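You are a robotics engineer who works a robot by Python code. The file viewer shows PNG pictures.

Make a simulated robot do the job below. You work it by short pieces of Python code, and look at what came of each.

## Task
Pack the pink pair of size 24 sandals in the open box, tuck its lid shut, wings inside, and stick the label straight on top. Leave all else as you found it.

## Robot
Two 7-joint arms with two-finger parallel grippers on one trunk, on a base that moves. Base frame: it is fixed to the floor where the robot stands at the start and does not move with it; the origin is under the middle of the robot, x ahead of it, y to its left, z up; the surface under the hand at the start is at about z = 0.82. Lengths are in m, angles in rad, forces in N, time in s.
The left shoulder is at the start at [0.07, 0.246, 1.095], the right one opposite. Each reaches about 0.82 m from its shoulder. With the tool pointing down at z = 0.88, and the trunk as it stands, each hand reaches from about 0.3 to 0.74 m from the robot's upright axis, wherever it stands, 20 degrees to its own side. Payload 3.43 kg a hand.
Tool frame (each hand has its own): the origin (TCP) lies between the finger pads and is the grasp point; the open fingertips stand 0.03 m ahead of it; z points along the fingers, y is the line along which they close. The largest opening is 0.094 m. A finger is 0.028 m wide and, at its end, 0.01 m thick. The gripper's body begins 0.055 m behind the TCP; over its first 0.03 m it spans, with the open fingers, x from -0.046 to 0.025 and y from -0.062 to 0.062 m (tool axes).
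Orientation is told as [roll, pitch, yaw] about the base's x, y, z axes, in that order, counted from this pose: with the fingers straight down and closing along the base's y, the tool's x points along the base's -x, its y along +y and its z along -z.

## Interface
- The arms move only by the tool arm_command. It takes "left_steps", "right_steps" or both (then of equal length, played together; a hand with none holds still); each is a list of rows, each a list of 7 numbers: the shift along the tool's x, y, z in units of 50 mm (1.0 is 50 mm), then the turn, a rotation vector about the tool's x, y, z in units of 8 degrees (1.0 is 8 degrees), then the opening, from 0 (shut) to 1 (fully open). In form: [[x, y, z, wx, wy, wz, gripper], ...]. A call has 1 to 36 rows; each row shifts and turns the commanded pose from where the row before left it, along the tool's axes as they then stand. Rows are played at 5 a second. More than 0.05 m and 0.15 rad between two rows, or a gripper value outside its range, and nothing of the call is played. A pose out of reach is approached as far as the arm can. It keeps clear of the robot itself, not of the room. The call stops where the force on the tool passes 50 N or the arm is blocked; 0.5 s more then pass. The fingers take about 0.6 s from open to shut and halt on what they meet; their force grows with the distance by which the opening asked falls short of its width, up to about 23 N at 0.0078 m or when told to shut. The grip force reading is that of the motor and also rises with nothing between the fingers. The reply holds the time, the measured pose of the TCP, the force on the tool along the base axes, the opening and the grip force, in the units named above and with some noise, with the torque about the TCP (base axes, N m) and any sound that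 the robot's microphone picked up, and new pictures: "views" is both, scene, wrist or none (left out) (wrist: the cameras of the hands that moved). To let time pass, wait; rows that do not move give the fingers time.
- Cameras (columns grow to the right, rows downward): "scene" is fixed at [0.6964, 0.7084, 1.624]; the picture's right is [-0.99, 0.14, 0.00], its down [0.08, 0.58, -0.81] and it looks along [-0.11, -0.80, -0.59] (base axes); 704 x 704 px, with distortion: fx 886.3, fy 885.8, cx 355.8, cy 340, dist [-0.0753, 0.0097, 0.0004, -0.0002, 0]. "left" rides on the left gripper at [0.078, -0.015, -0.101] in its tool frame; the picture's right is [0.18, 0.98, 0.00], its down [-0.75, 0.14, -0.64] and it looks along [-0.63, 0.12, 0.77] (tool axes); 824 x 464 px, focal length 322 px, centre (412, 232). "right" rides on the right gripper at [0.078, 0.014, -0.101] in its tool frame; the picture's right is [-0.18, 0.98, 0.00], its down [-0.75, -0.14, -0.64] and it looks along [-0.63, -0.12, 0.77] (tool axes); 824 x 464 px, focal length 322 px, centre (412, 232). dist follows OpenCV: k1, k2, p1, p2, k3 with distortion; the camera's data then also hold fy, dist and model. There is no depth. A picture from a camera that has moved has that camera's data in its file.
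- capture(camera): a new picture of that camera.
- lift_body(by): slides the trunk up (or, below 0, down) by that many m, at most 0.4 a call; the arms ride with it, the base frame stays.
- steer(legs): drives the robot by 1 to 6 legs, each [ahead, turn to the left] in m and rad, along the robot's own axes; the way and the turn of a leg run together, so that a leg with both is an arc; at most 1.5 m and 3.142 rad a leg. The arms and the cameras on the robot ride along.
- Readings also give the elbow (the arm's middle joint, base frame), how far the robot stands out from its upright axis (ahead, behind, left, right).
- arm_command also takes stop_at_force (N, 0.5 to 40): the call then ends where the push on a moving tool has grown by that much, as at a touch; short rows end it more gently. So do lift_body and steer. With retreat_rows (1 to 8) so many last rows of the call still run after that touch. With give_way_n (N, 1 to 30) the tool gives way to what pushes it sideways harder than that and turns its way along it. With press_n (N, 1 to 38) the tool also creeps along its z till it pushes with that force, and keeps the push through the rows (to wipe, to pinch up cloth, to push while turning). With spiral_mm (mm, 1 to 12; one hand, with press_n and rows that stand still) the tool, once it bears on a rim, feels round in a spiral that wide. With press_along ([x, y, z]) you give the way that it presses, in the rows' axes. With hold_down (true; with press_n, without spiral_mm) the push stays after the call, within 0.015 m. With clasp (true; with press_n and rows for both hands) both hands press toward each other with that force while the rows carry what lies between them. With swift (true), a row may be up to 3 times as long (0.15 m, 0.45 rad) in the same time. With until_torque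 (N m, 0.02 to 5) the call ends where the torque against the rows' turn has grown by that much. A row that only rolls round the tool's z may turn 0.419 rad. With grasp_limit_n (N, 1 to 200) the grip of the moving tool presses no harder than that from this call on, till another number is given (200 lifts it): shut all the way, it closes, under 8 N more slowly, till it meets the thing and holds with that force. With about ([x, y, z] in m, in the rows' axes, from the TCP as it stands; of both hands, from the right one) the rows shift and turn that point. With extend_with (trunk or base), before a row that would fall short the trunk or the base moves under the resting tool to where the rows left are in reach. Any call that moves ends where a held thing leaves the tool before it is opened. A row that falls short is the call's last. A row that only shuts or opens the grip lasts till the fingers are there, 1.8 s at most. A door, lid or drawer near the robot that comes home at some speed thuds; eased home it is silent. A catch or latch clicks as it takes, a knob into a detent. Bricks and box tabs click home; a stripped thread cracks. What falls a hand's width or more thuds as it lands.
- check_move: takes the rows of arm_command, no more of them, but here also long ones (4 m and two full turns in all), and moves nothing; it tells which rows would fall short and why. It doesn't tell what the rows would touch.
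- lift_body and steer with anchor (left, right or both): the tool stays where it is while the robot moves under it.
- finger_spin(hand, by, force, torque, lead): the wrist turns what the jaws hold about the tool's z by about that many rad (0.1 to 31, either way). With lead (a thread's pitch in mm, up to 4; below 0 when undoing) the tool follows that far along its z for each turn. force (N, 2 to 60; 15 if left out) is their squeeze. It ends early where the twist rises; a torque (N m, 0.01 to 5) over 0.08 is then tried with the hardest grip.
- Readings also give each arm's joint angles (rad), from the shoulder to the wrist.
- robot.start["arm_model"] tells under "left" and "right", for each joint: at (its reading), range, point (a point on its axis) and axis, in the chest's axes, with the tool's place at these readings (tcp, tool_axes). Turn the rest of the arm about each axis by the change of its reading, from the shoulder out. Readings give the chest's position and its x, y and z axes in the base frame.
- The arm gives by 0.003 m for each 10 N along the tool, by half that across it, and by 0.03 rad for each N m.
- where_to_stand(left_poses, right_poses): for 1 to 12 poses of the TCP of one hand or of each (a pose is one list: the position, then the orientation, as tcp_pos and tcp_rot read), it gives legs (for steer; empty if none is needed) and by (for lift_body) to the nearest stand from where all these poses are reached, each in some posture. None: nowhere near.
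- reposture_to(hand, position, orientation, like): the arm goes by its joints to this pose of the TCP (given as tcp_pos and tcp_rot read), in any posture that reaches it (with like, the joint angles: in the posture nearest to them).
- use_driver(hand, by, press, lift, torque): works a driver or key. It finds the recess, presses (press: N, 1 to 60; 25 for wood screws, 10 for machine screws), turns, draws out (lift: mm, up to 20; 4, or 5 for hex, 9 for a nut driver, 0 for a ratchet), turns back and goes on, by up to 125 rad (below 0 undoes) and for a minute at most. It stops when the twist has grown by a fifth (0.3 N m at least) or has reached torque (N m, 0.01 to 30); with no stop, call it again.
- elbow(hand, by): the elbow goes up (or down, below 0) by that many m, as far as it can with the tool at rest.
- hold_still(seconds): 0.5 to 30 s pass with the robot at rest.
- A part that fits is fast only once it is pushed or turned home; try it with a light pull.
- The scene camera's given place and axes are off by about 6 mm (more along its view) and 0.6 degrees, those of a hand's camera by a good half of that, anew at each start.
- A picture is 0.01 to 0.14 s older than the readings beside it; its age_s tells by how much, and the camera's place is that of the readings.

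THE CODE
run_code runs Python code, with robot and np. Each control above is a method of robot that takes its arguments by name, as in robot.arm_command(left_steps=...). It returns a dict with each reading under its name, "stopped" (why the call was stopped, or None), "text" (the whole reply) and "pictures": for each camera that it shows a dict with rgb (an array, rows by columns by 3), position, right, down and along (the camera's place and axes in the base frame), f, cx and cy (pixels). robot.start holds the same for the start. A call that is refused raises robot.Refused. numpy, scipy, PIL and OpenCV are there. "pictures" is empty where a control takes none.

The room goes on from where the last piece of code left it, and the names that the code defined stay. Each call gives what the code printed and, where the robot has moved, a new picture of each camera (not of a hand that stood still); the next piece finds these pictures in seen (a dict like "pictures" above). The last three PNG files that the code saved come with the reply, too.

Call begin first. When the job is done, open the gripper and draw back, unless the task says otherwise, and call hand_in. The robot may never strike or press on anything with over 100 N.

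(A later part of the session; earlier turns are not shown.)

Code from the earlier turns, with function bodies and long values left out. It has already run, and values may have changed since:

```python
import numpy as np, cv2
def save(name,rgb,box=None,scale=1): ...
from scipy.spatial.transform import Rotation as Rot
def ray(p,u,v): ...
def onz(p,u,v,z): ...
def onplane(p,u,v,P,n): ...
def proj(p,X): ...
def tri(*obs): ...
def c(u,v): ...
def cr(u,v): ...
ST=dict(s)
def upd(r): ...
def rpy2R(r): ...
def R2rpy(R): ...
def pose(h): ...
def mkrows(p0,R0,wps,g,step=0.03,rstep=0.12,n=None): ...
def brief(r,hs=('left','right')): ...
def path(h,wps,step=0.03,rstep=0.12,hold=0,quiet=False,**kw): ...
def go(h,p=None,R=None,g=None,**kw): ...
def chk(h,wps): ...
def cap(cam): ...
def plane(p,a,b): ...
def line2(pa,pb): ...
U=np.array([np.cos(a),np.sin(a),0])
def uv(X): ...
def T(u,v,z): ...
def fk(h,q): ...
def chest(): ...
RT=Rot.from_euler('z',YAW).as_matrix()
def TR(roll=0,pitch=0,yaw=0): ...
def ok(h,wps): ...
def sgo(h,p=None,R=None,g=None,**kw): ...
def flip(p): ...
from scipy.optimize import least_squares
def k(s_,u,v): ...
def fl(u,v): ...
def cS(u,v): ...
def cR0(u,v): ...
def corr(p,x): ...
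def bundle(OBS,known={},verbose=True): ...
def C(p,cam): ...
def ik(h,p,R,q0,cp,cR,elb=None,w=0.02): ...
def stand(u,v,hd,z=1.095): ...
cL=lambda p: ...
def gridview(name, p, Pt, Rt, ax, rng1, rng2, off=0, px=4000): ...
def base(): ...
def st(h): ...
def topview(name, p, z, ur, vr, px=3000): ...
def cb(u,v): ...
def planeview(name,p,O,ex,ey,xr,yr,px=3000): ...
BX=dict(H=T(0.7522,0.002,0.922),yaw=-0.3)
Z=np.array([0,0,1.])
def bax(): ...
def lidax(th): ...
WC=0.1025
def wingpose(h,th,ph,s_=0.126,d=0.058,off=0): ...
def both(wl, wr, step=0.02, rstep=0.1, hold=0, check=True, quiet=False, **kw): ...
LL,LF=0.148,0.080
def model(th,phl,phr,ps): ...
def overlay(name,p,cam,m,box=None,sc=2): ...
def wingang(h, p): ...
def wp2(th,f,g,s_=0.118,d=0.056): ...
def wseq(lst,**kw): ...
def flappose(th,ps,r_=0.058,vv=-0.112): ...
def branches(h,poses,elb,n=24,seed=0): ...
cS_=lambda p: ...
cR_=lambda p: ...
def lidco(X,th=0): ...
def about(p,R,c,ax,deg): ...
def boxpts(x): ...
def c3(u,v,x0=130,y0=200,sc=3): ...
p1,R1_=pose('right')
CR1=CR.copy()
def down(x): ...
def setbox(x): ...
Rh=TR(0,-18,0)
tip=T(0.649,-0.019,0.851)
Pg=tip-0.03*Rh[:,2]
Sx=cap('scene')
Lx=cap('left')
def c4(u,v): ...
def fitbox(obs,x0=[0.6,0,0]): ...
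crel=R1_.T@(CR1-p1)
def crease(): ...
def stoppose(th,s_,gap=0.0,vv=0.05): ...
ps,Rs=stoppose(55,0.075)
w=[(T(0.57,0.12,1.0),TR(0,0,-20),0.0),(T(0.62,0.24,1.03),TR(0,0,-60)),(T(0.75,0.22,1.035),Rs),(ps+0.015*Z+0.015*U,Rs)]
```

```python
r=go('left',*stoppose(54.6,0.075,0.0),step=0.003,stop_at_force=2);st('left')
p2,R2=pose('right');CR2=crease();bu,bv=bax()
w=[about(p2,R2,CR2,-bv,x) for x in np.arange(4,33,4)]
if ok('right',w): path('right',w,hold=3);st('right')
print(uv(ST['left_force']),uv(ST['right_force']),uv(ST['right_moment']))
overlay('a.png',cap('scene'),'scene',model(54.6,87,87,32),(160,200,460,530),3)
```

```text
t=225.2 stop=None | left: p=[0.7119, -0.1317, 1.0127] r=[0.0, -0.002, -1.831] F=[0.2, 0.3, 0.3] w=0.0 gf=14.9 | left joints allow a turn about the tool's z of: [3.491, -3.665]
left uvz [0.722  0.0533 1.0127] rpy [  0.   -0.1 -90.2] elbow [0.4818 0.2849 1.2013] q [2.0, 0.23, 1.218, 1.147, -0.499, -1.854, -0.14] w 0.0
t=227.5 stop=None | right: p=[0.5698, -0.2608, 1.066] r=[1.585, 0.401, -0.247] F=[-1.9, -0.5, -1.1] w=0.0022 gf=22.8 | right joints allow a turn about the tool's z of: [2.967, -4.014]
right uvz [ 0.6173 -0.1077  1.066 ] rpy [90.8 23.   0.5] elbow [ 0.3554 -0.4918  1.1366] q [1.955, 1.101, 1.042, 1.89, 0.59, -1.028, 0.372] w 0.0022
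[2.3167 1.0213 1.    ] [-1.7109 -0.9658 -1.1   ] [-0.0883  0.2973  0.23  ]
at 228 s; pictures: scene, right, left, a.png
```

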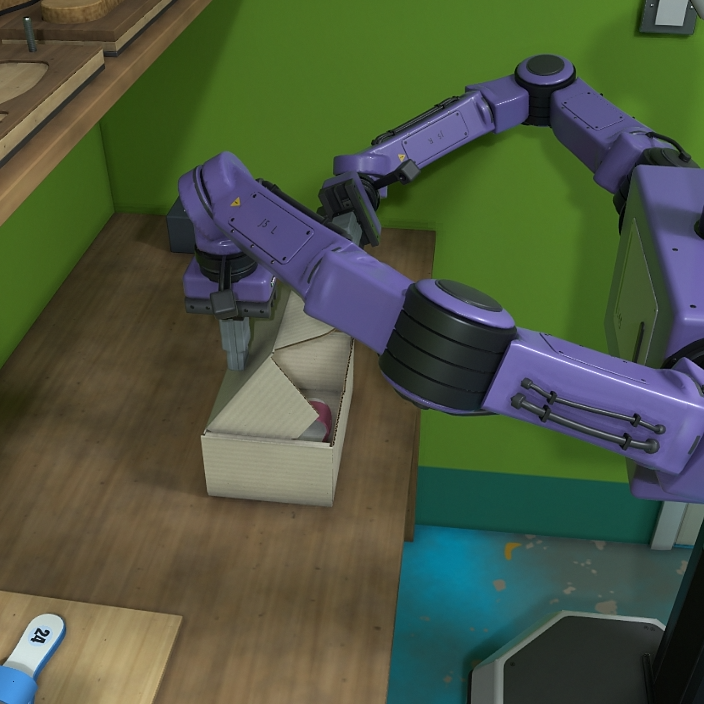

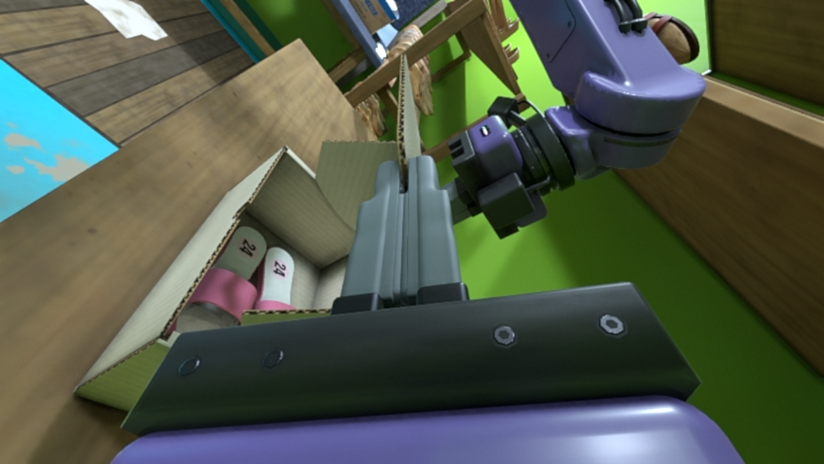

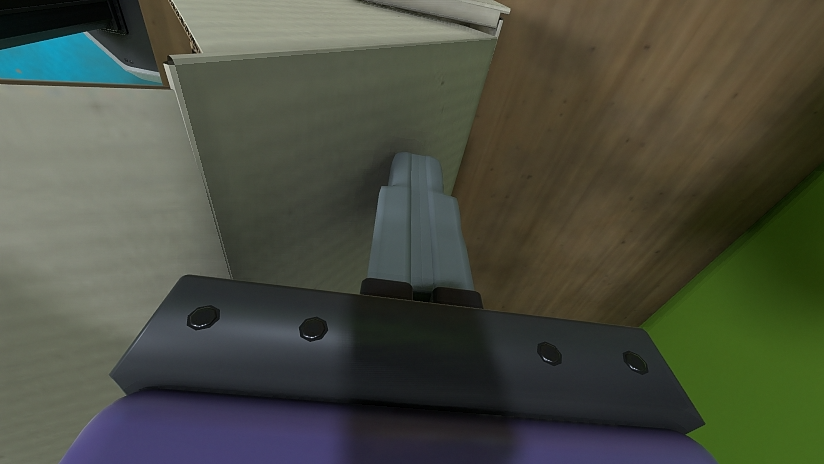

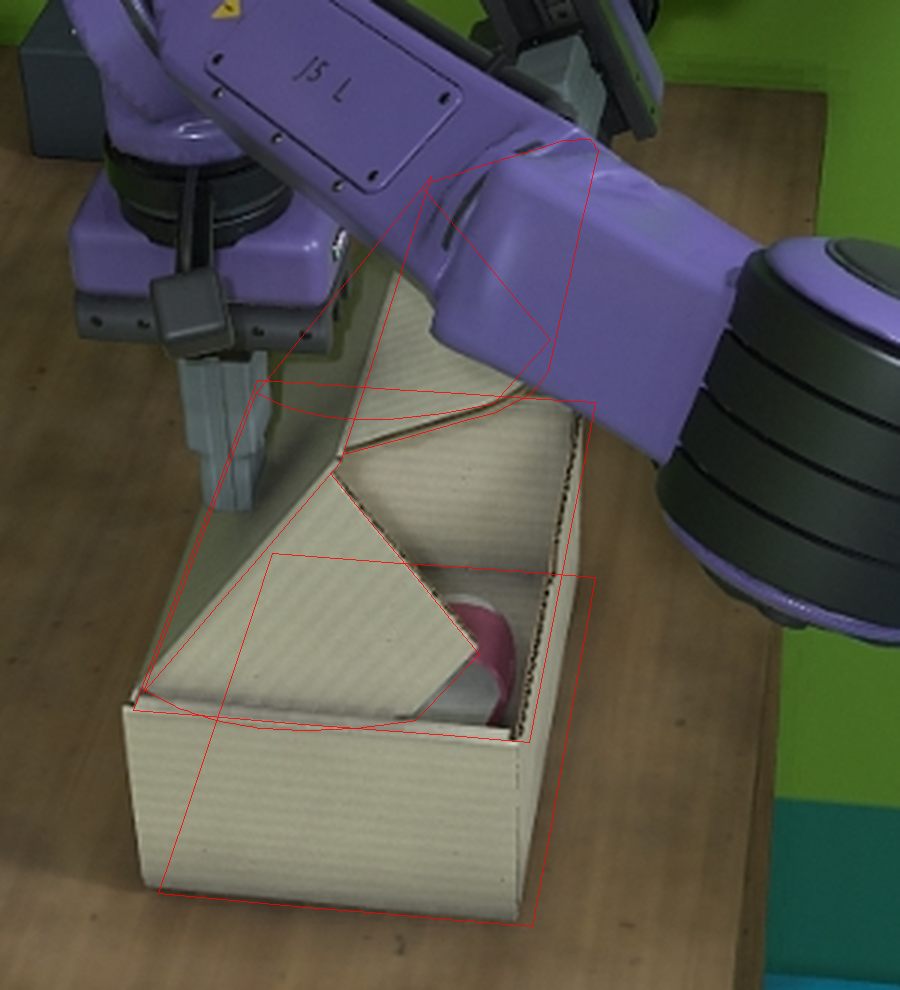

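```python
w=[about(p2,R2,CR2,-bv,x) for x in np.arange(36,86,4.1)]
if ok('right',w): path('right',w,hold=4);st('right')
print(uv(ST['left_force']),uv(ST['right_force']),uv(ST['right_moment']))
BX['H']=BX['H']+0.004*U
m=model(54,87,87,85)
overlay('a.png',cap('scene'),'scene',m,(160,200,460,530),3);overlay('b.png',cap('right'),'right',m,(100,0,724,330),2)
```

```text
t=231.0 stop=None | right: p=[0.575, -0.2604, 1.0153] r=[1.572, -0.545, -0.251] F=[-1.1, 0.4, -1.9] w=0.002 gf=23.2 | right joints allow a turn about the tool's z of: [4.014, -2.967]
right uvz [ 0.6223 -0.106   1.0153] rpy [ 90.1 -31.2   0.3] elbow [ 0.3638 -0.4913  1.1054] q [1.719, 1.094, 1.18, 1.841, 0.503, -1.037, -0.616] w 0.002
[ 1.0783 -0.9577  0.9   ] [-1.1655  0.1078 -1.9   ] [-0.1311  0.2241  0.25  ]
at 231 s; pictures: scene, right, a.png, b.png
```

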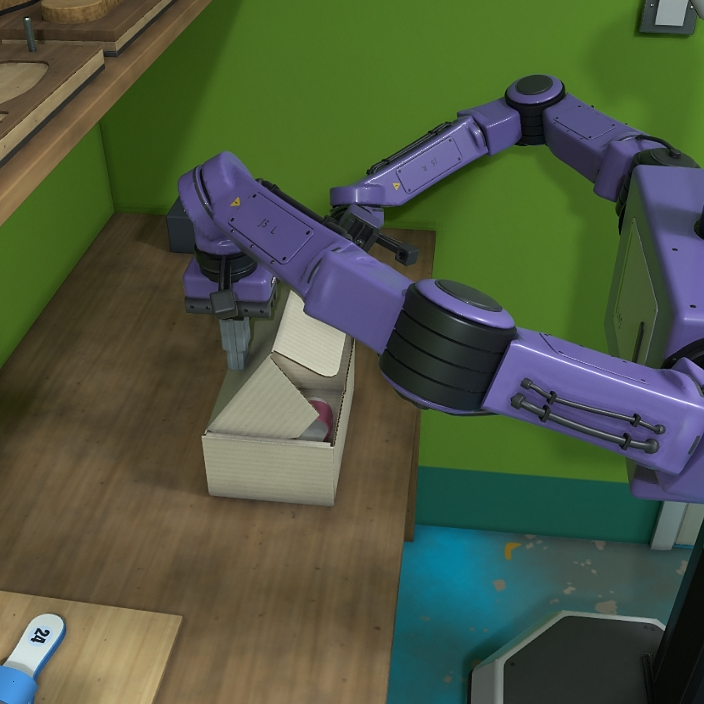

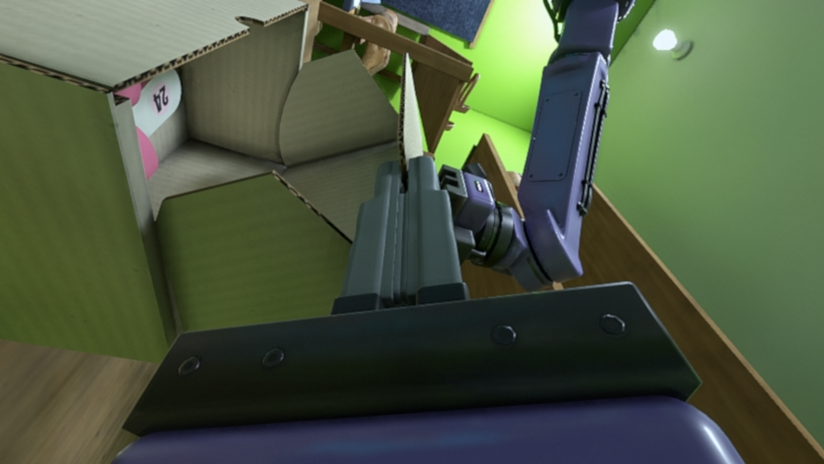

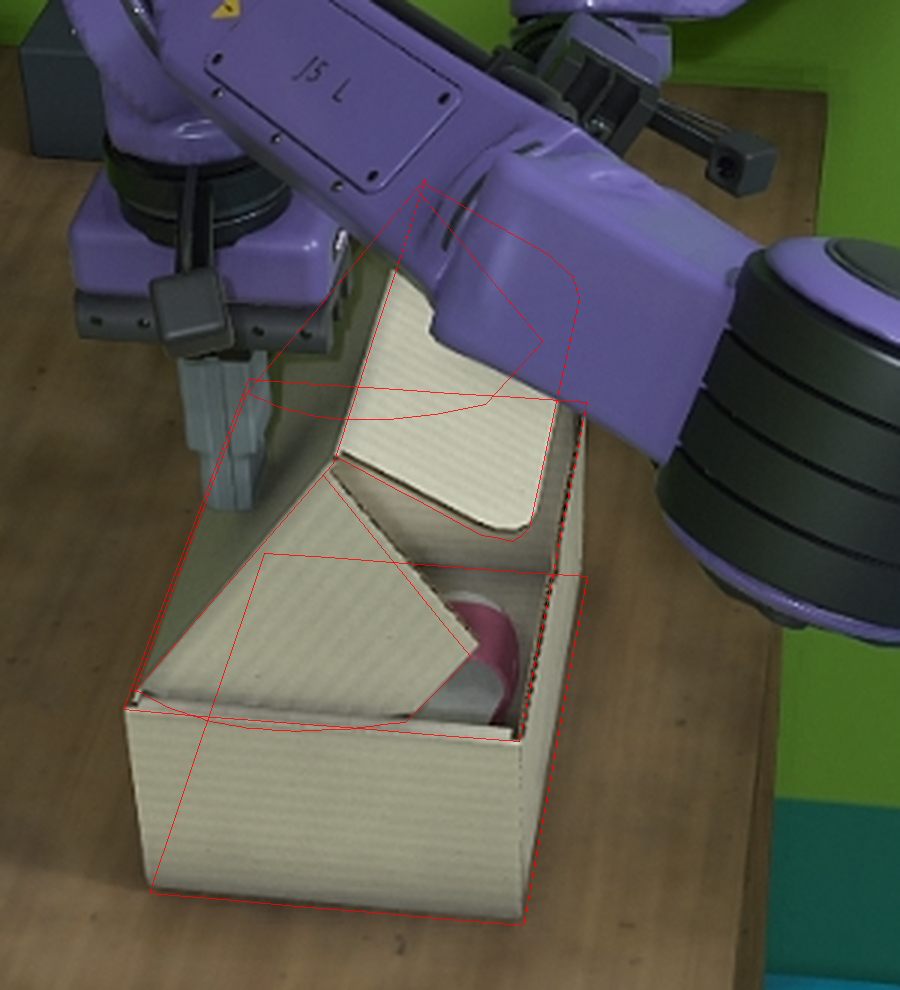

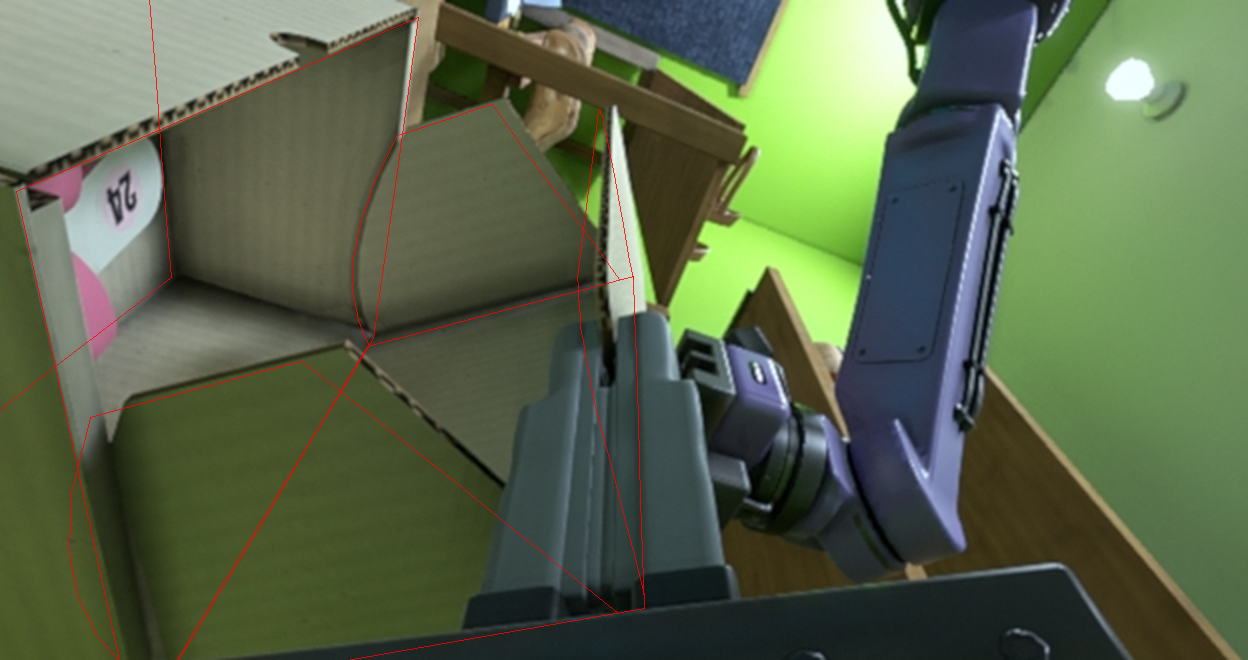

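```python
w=[about(p2,R2,CR2,-bv,x) for x in (88,91,94,96.5,99)]
if ok('right',w): path('right',w,hold=4);st('right')
print(uv(ST['left_force']),uv(ST['right_force']),uv(ST['right_moment']))
print(lidco(crease()))
p3,R3=pose('right');pl,Rl_=pose('left');cl=pl-0.009*bu-0.029*Z
xs=np.arange(2,14.1,2)
both([(about(cl,Rl_,BX['H'],-bv,x)[0]+(pl-cl),Rl_,None) for x in xs],[(*about(p3,R3,BX['H'],-bv,x),None) for x in xs],hold=4)
print(lidco(crease()))
m=model(41,87,87,98)
overlay('a.png',cap('scene'),'scene',m,(160,230,460,530),3);overlay('b.png',cap('right'),'right',m,(100,0,724,330),2)
```

```text
t=232.9 stop=None | right: p=[0.5808, -0.2649, 1.0044] r=[1.586, -0.774, -0.259] F=[-2.4, 0.1, -0.2] w=0.002 gf=23.4 | right joints allow a turn about the tool's z of: [4.189, -2.793]
right uvz [ 0.629  -0.1088  1.0044] rpy [ 90.9 -44.3  -0.1] elbow [ 0.3653 -0.4856  1.0938] q [1.663, 1.08, 1.222, 1.803, 0.497, -1.061, -0.843] w 0.002
[ 1.9235 -0.6326  0.7   ] [-2.3468 -0.5123 -0.2   ] [-0.2295  0.1259  0.29  ]
{'v': np.float64(-0.0021), 'rad': np.float64(0.1515), 'ang': np.float64(53.6)}
stop None []
left uvz [0.7092 0.0532 1.0003] rpy [  0.   -0.1 -90.2] elbow [0.4813 0.2976 1.2047] q [2.004, 0.269, 1.201, 1.25, -0.538, -1.789, -0.12] w 0.0
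   F [1.2115 0.1111 0.9   ] M [ 0.0585 -0.026   0.02  ] gf 15.4
right uvz [ 0.6119 -0.1103  0.972 ] rpy [ 91.4 -58.7  -0.9] elbow [ 0.3578 -0.4905  1.0841] q [1.539, 1.101, 1.248, 1.831, 0.471, -1.044, -1.19] w 0.002
   F [0.1681 0.1475 1.1   ] M [-0.176   0.1192  0.12  ] gf 23.3
{'v': np.float64(-0.0038), 'rad': np.float64(0.1534), 'ang': np.float64(40.1)}
at 235 s; pictures: scene, right, left, a.png, b.png
```

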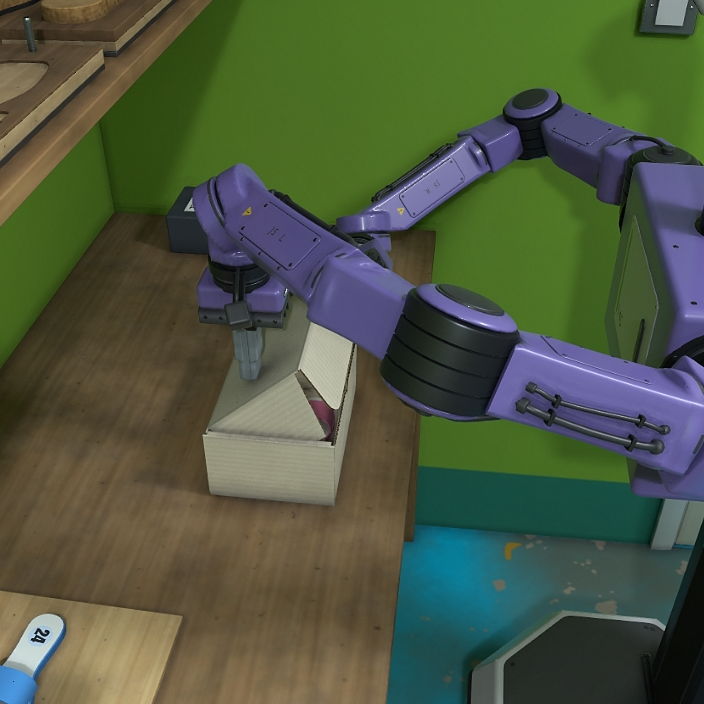

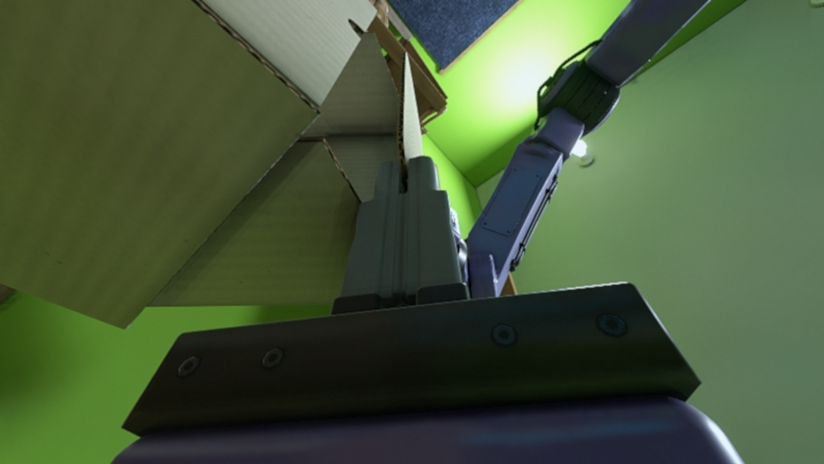

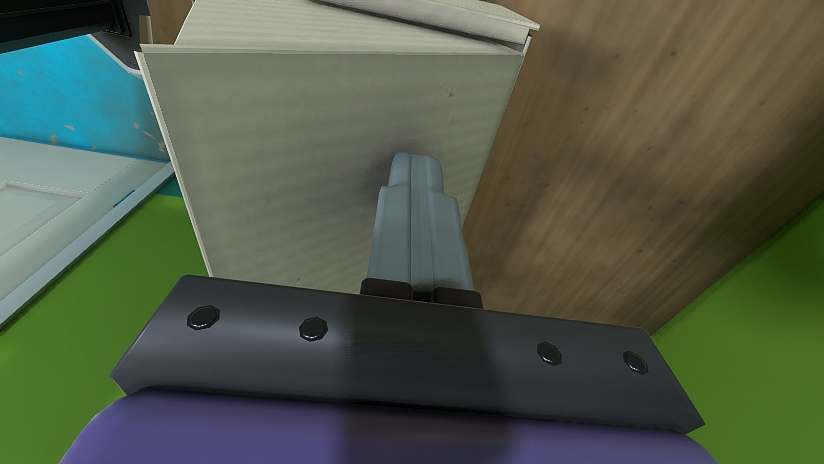

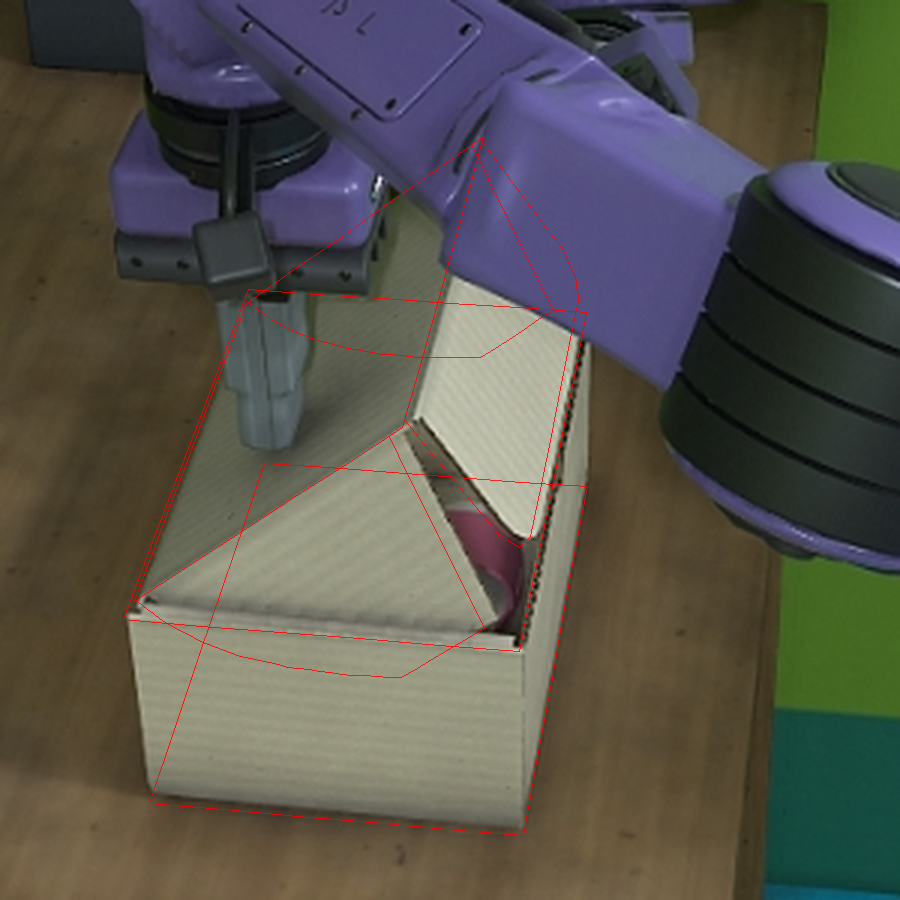

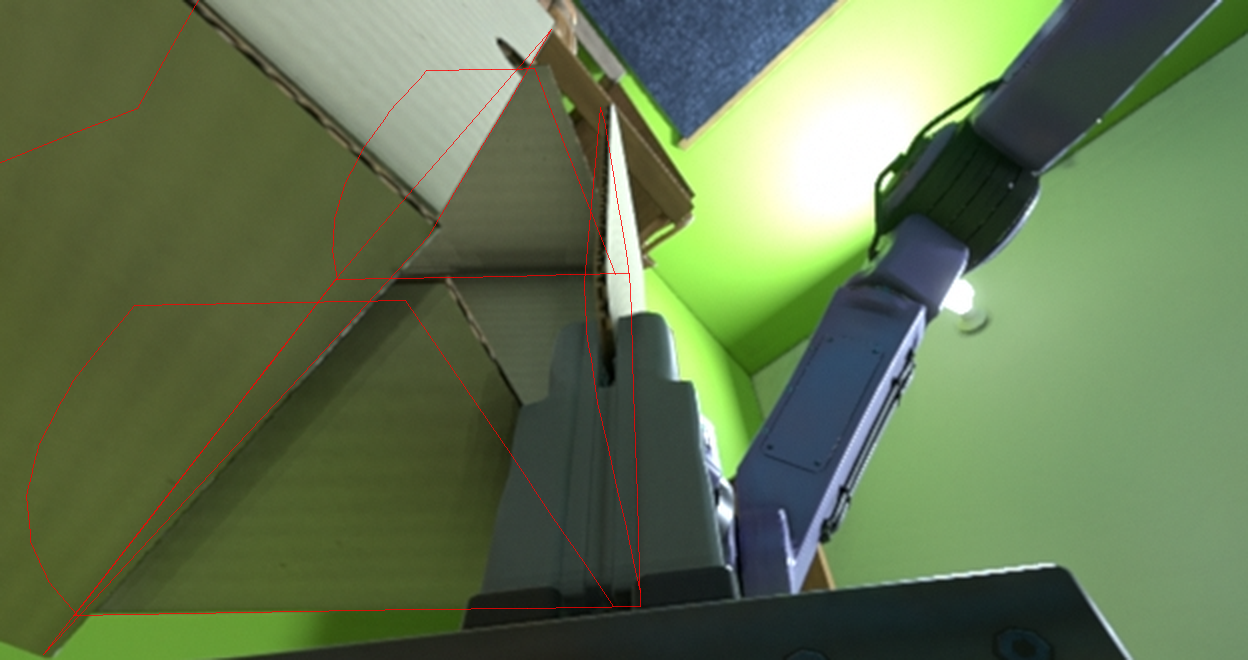

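```python
p4,R4=pose('right');CR4=crease()
w=[about(p4,R4,CR4,bv,x) for x in (5,10,15,20,24)]
path('right',w,hold=3);print(uv(ST['left_force']),uv(ST['right_force']),uv(ST['right_moment']))
go('right',None,None,g=0.2,hold=4)
p,R=pose('right')
go('right',p-0.045*bv,R,step=0.008,hold=3);st('right')
Sx=cap('scene');Rx=cap('right')
m=model(40,87,87,72)
overlay('a.png',Sx,'scene',m,(180,280,400,520),4);overlay('b.png',Rx,'right',m,(100,0,724,330),2)
```

```text
t=236.9 stop=None | right: p=[0.5493, -0.2567, 0.9892] r=[1.586, -0.605, -0.266] F=[1.0, -0.1, 1.1] w=0.002 gf=23.3 | right joints allow a turn about the tool's z of: [4.189, -2.443]
[-0.3156  0.0206 -0.4   ] [0.9926 0.157  1.1   ] [ 0.0244 -0.0143 -0.02  ]
t=238.3 stop=None | right: p=[0.5494, -0.2568, 0.9891] r=[1.586, -0.605, -0.265] F=[-0.4, 1.0, 1.0] w=0.0189 gf=0.4 | right joints allow a turn about the tool's z of: [4.189, -2.443]
t=240.2 stop=None | right: p=[0.5364, -0.3015, 0.989] r=[1.586, -0.605, -0.265] F=[-0.6, 0.5, 0.1] w=0.0189 gf=0.1 | right joints allow a turn about the tool's z of: [4.014, -2.443]
right uvz [ 0.5954 -0.1555  0.989 ] rpy [ 90.9 -34.7  -0.5] elbow [ 0.3242 -0.5065  1.0937] q [1.676, 1.243, 1.138, 1.887, 0.485, -1.148, -0.698] w 0.0189
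at 240 s; pictures: scene, right, a.png, b.png
```

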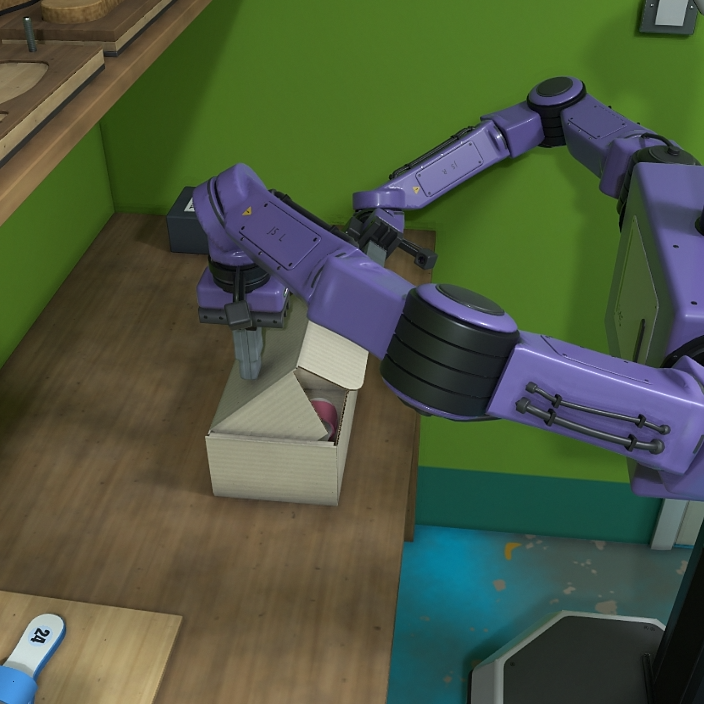

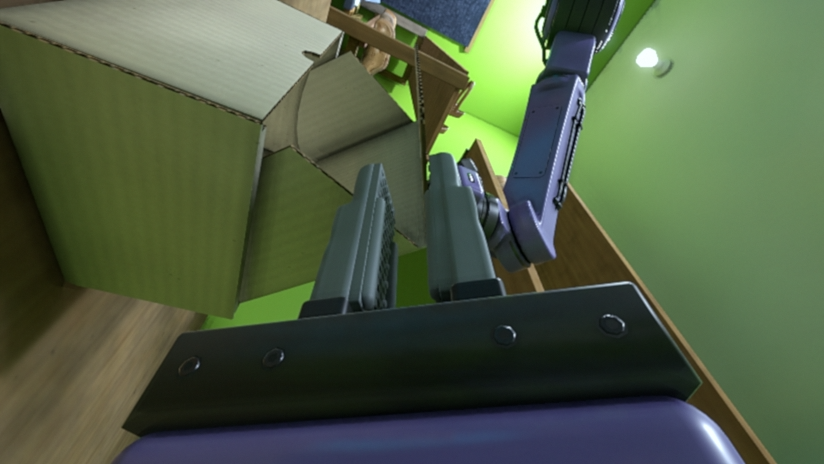

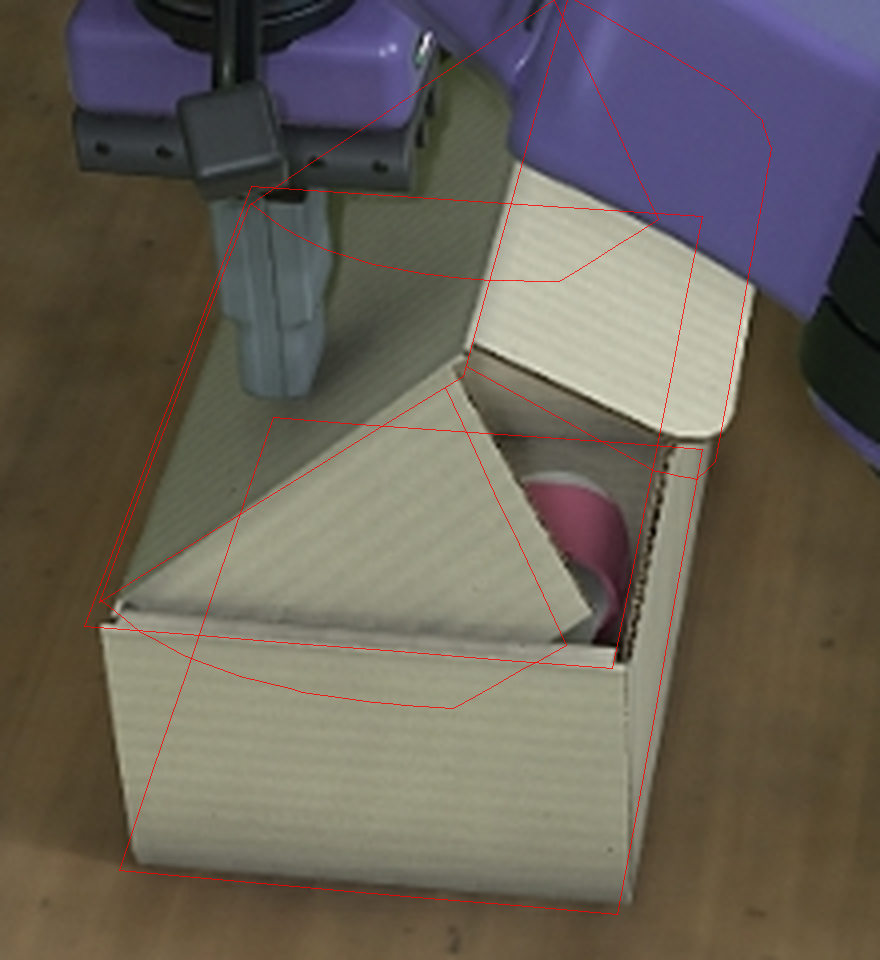

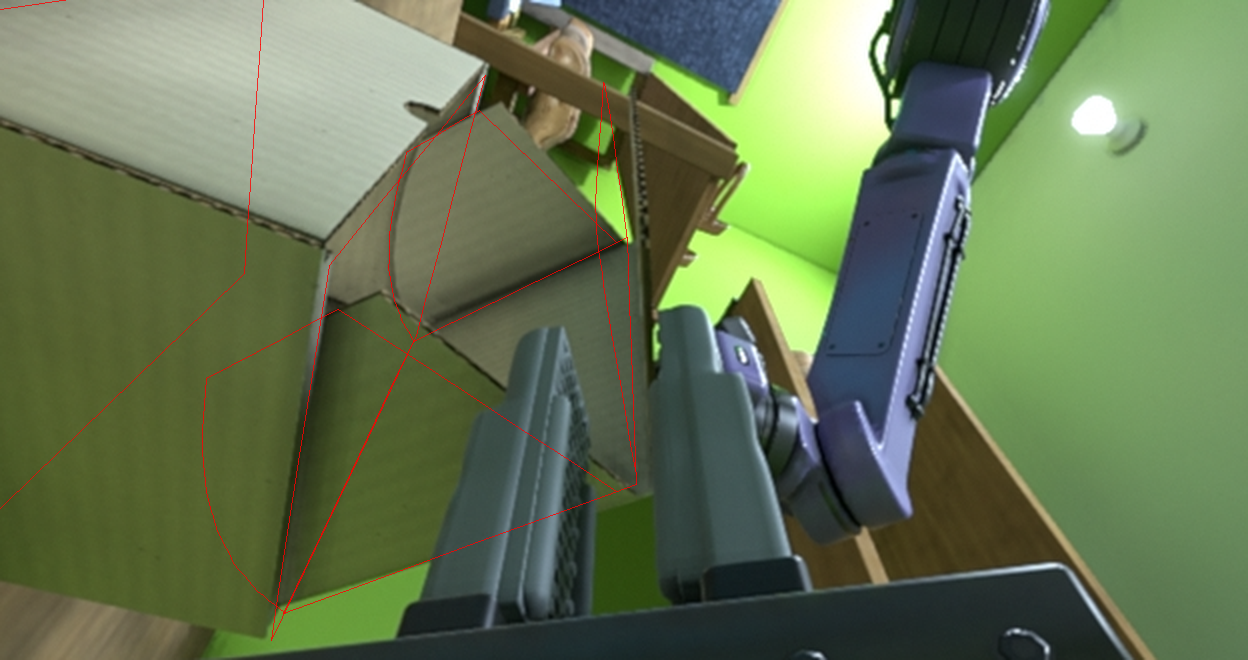

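```python
def statepts(x):
    u0,v0,yaw,th,ps=x;P=boxpts([u0,v0,yaw,0])
    Rb=RT@Rot.from_euler('z',yaw,degrees=True).as_matrix();bu,bv=Rb[:,0],Rb[:,1];H=T(u0,v0,0.9215)+0.155*bu
    t=np.radians(th);es=-np.cos(t)*bu+np.sin(t)*Z;en=-np.sin(t)*bu-np.cos(t)*Z;f=np.radians(ps);ef=np.cos(f)*es+np.sin(f)*en
    for n,sg in(('L',1),('R',-1)):
        P['lid'+n]=H+0.149*es+sg*WC*bv;P['w'+n]=H+0.109*es+0.089*en+sg*(WC+0.003)*bv
    P['tip']=(H+0.149*es+LF*ef,bv);return P
def fitstate(obs,x0):
    def f(x):
        P=statepts(x);r=[]
        for p_,n,q in obs:
            if n=='tip':
                A,d=P[n];a_,b_=proj(p_,A-0.07*d),proj(p_,A+0.07*d);t=(b_-a_)/np.linalg.norm(b_-a_);q_=np.array(q)-a_;r+=[t[0]*q_[1]-t[1]*q_[0]]
            else: r+=list(proj(p_,P[n])-np.array(q))
        return np.r_[r,(np.array(x)[3:]-np.array(x0)[3:])*0.01]
    o=least_squares(f,x0,loss='soft_l1');print(o.x,o.fun.round(1));setbox(o.x);return o.x
sc=lambda u,v:c3(u,v,180,280,4);rc=lambda u,v:c3(u,v,100,0,2)
obs=[(cS_(Sx),n,sc(*q)) for n,q in[('FLb',(632,903)),('FLt',(628,666)),('BLt',(101,627)),('BLb',(136,862)),('lidL',(465,355)),('wL',(591,615)),('tip',(752,295)),('tip',(738,395))]]
obs+=[(cR_(Rx),n,rc(*q)) for n,q in[('FRt',(325,249)),('FLt',(487,68)),('BRt',(268,637)),('wR',(383,292)),('wL',(501,103)),('tip',(636,110)),('tip',(645,220))]]
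XS=fitstate(obs,[0.6,0,0,42,68])
pl,_=pose('left');print(lidco(pl-0.009*bu-0.029*Z))
```

```text
[ 0.599   0.0008  0.163  43.5563 71.1502] [ 1.1  1.1  1.  -0.5  0.8 -1.4  0.3  0.5 -0.3 -1.  -1.5  0.5 -0.4 -1.3
  5.  -1.1  1.6 -1.5  2.7  0.  -2.4  5.8 -1.4  2.8  0.5 -0.5  0.   0. ]
{'v': np.float64(0.0518), 'rad': np.float64(0.0734), 'ang': np.float64(42.9)}
at 240 s; pictures: none, as the robot has not moved
```

```python
def pushpose(th,ps,r_=0.052,vv=-0.111,gap=0.0,lead=12):
    bu,bv=bax();es,en=lidax(th)
    def ef_(x): f=np.radians(x);return np.cos(f)*es+np.sin(f)*en
    ef=ef_(ps);nf=ef_(ps+90);x=ef_(ps+lead);y=np.cross(bv,x)
    c_=BX['H']+0.149*es+r_*ef-(0.0015+gap)*nf+vv*bv
    return c_-0.014*x+0.0105*y,np.array([x,y,bv]).T
TH=43.3
w=[(*pushpose(TH,70,vv=-0.156,gap=0.008),0.0)]
if ok('right',w): path('right',w,step=0.01,hold=3)
sgo('right',*pushpose(TH,70,gap=0.008),step=0.01,hold=1)
w=[pushpose(TH,x) for x in np.arange(70,101,3.75)]
if ok('right',w): path('right',w,hold=3);st('right')
print(uv(ST['left_force']),uv(ST['right_force']),uv(ST['right_moment']))
m=model(TH,87,87,100)
overlay('a.png',cap('scene'),'scene',m,(180,280,400,520),4);overlay('b.png',cap('right'),'right',m,(100,0,724,330),2)
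```

```text
t=241.7 stop=None | right: p=[0.5395, -0.3015, 1.025] r=[1.573, -0.675, -0.257] F=[0.0, 0.1, 0.2] w=0.0003 gf=17.7 | right joints allow a turn about the tool's z of: [4.014, -2.443]
t=243.3 stop=None | right: p=[0.5532, -0.2609, 1.0268] r=[1.564, -0.678, -0.251] F=[0.0, -0.3, 0.2] w=0.0003 gf=17.6 | right joints allow a turn about the tool's z of: [4.014, -2.443]
t=245.7 stop=None | right: p=[0.5633, -0.2596, 0.9975] r=[1.585, -1.199, -0.259] F=[-1.2, -0.1, 1.2] w=0.0003 gf=17.8 | right joints allow a turn about the tool's z of: [4.712, -2.269]
right uvz [ 0.6107 -0.1082  0.9975] rpy [ 90.8 -68.7  -0.1] elbow [ 0.3542 -0.4904  1.0891] q [1.593, 1.122, 1.262, 1.866, 0.445, -1.025, -1.293] w 0.0003
[ 0.6914 -1.0592  0.    ] [-1.1353 -0.4012  1.2   ] [ 0.0631 -0.0041  0.03  ]
at 246 s; pictures: scene, right, a.png, b.png
```

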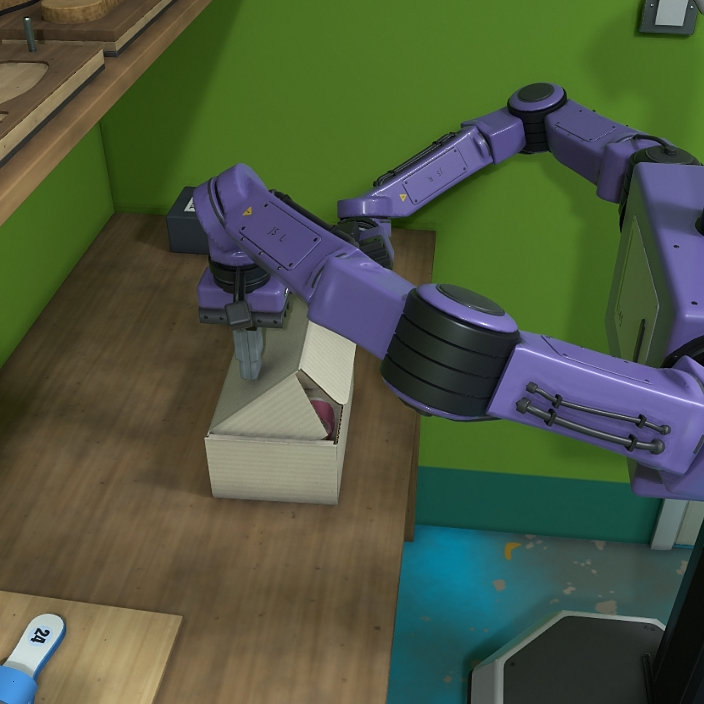

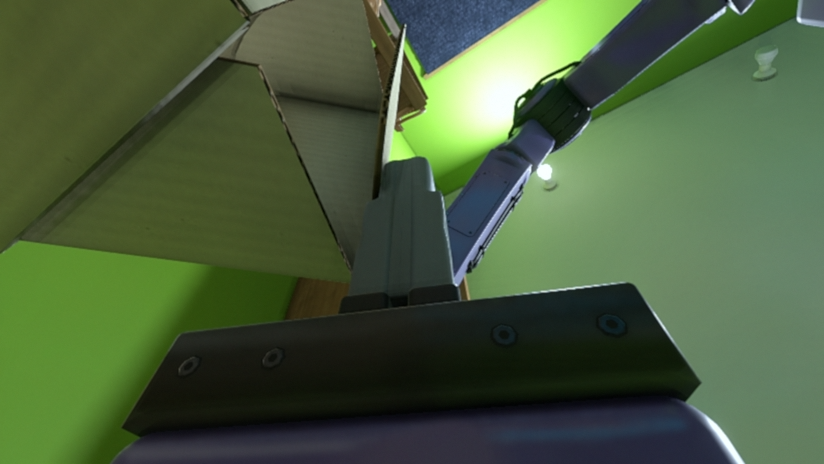

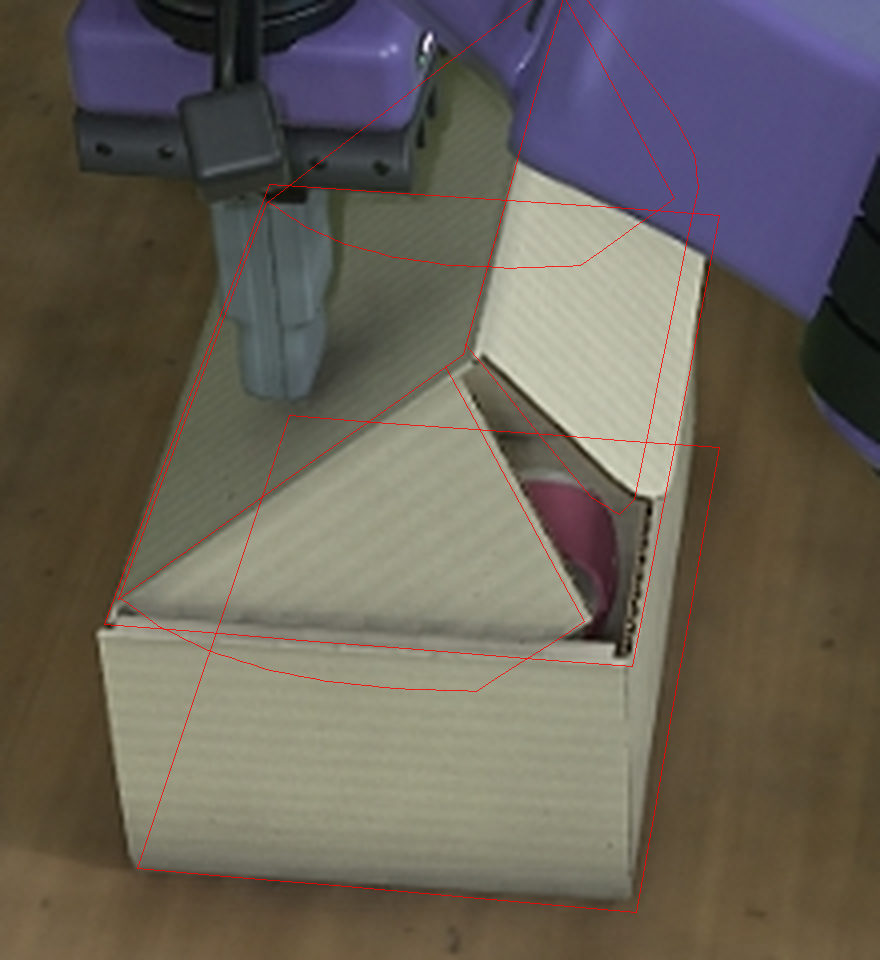

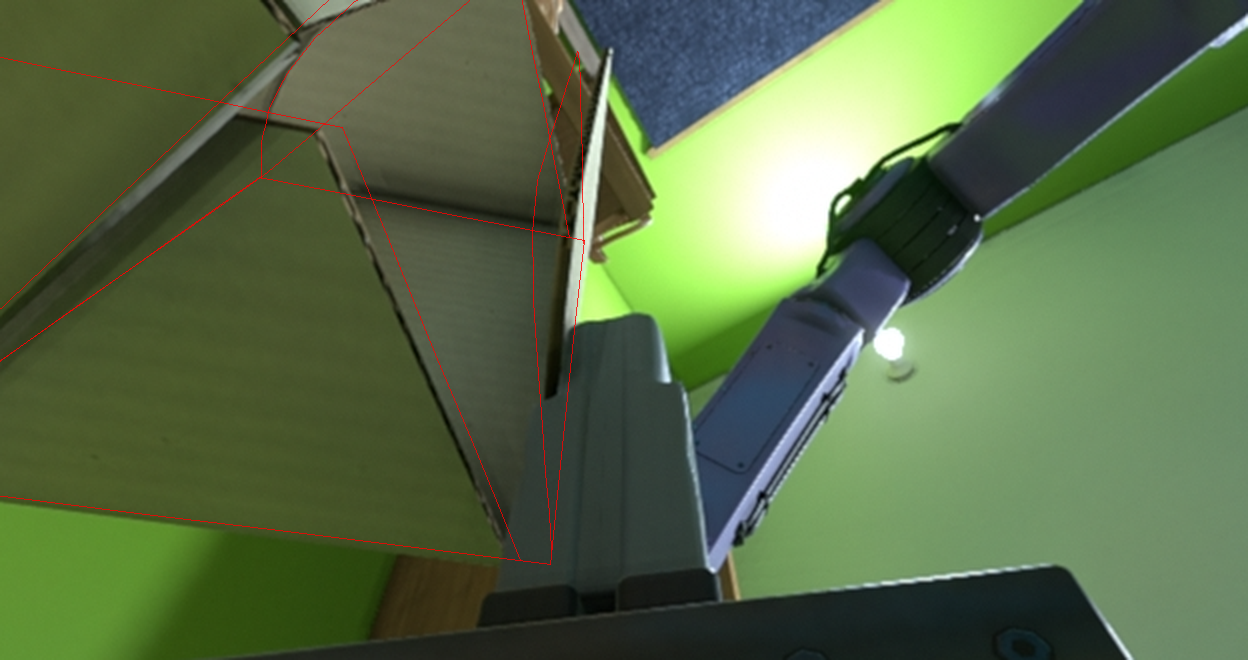

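```python
def push2(th,ps,r_=0.055,vv=0.02,gap=0.0,lead=8,ang=50):
    bu,bv=bax();es,en=lidax(th)
    def ef_(x): f=np.radians(x);return np.cos(f)*es+np.sin(f)*en
    ef=ef_(ps);nf=ef_(ps+90);x=ef_(ps+lead);a_=np.radians(ang);z=np.cos(a_)*bv+np.sin(a_)*ef_(ps+lead+90);y=np.cross(z,x)
    c_=BX['H']+0.149*es+r_*ef-(0.0015+gap)*nf+vv*bv
    return c_-0.013*x+0.009*y-0.029*z,np.array([x,y,z]).T
w=[pushpose(TH,x) for x in (92,84,76,70)]+[pushpose(TH,70,gap=0.025),push2(TH,72,vv=-0.05,gap=0.025,ang=35),push2(TH,72,gap=0.015)]
if ok('right',w): path('right',w,step=0.015,hold=3);st('right')
Sx=cap('scene');Rx=cap('right');m=model(TH,87,87,70)
overlay('a.png',Sx,'scene',m,(180,280,400,520),4);overlay('b.png',Rx,'right',m,(100,0,724,330),2)
```

```text
t=250.6 stop=None | right: p=[0.5675, -0.1394, 1.0409] r=[0.695, -0.634, -0.258] F=[0.0, -0.6, -0.1] w=0.0003 gf=17.8 | right joints allow a turn about the tool's z of: [5.76, -5.934]
right uvz [0.5843 0.0092 1.0409] rpy [ 39.8 -36.3  -0.1] elbow [ 0.32   -0.3246  1.3485] q [2.798, 0.354, 0.625, 2.253, -0.229, 0.003, 0.312] w 0.0003
at 251 s; pictures: scene, right, a.png, b.png
```

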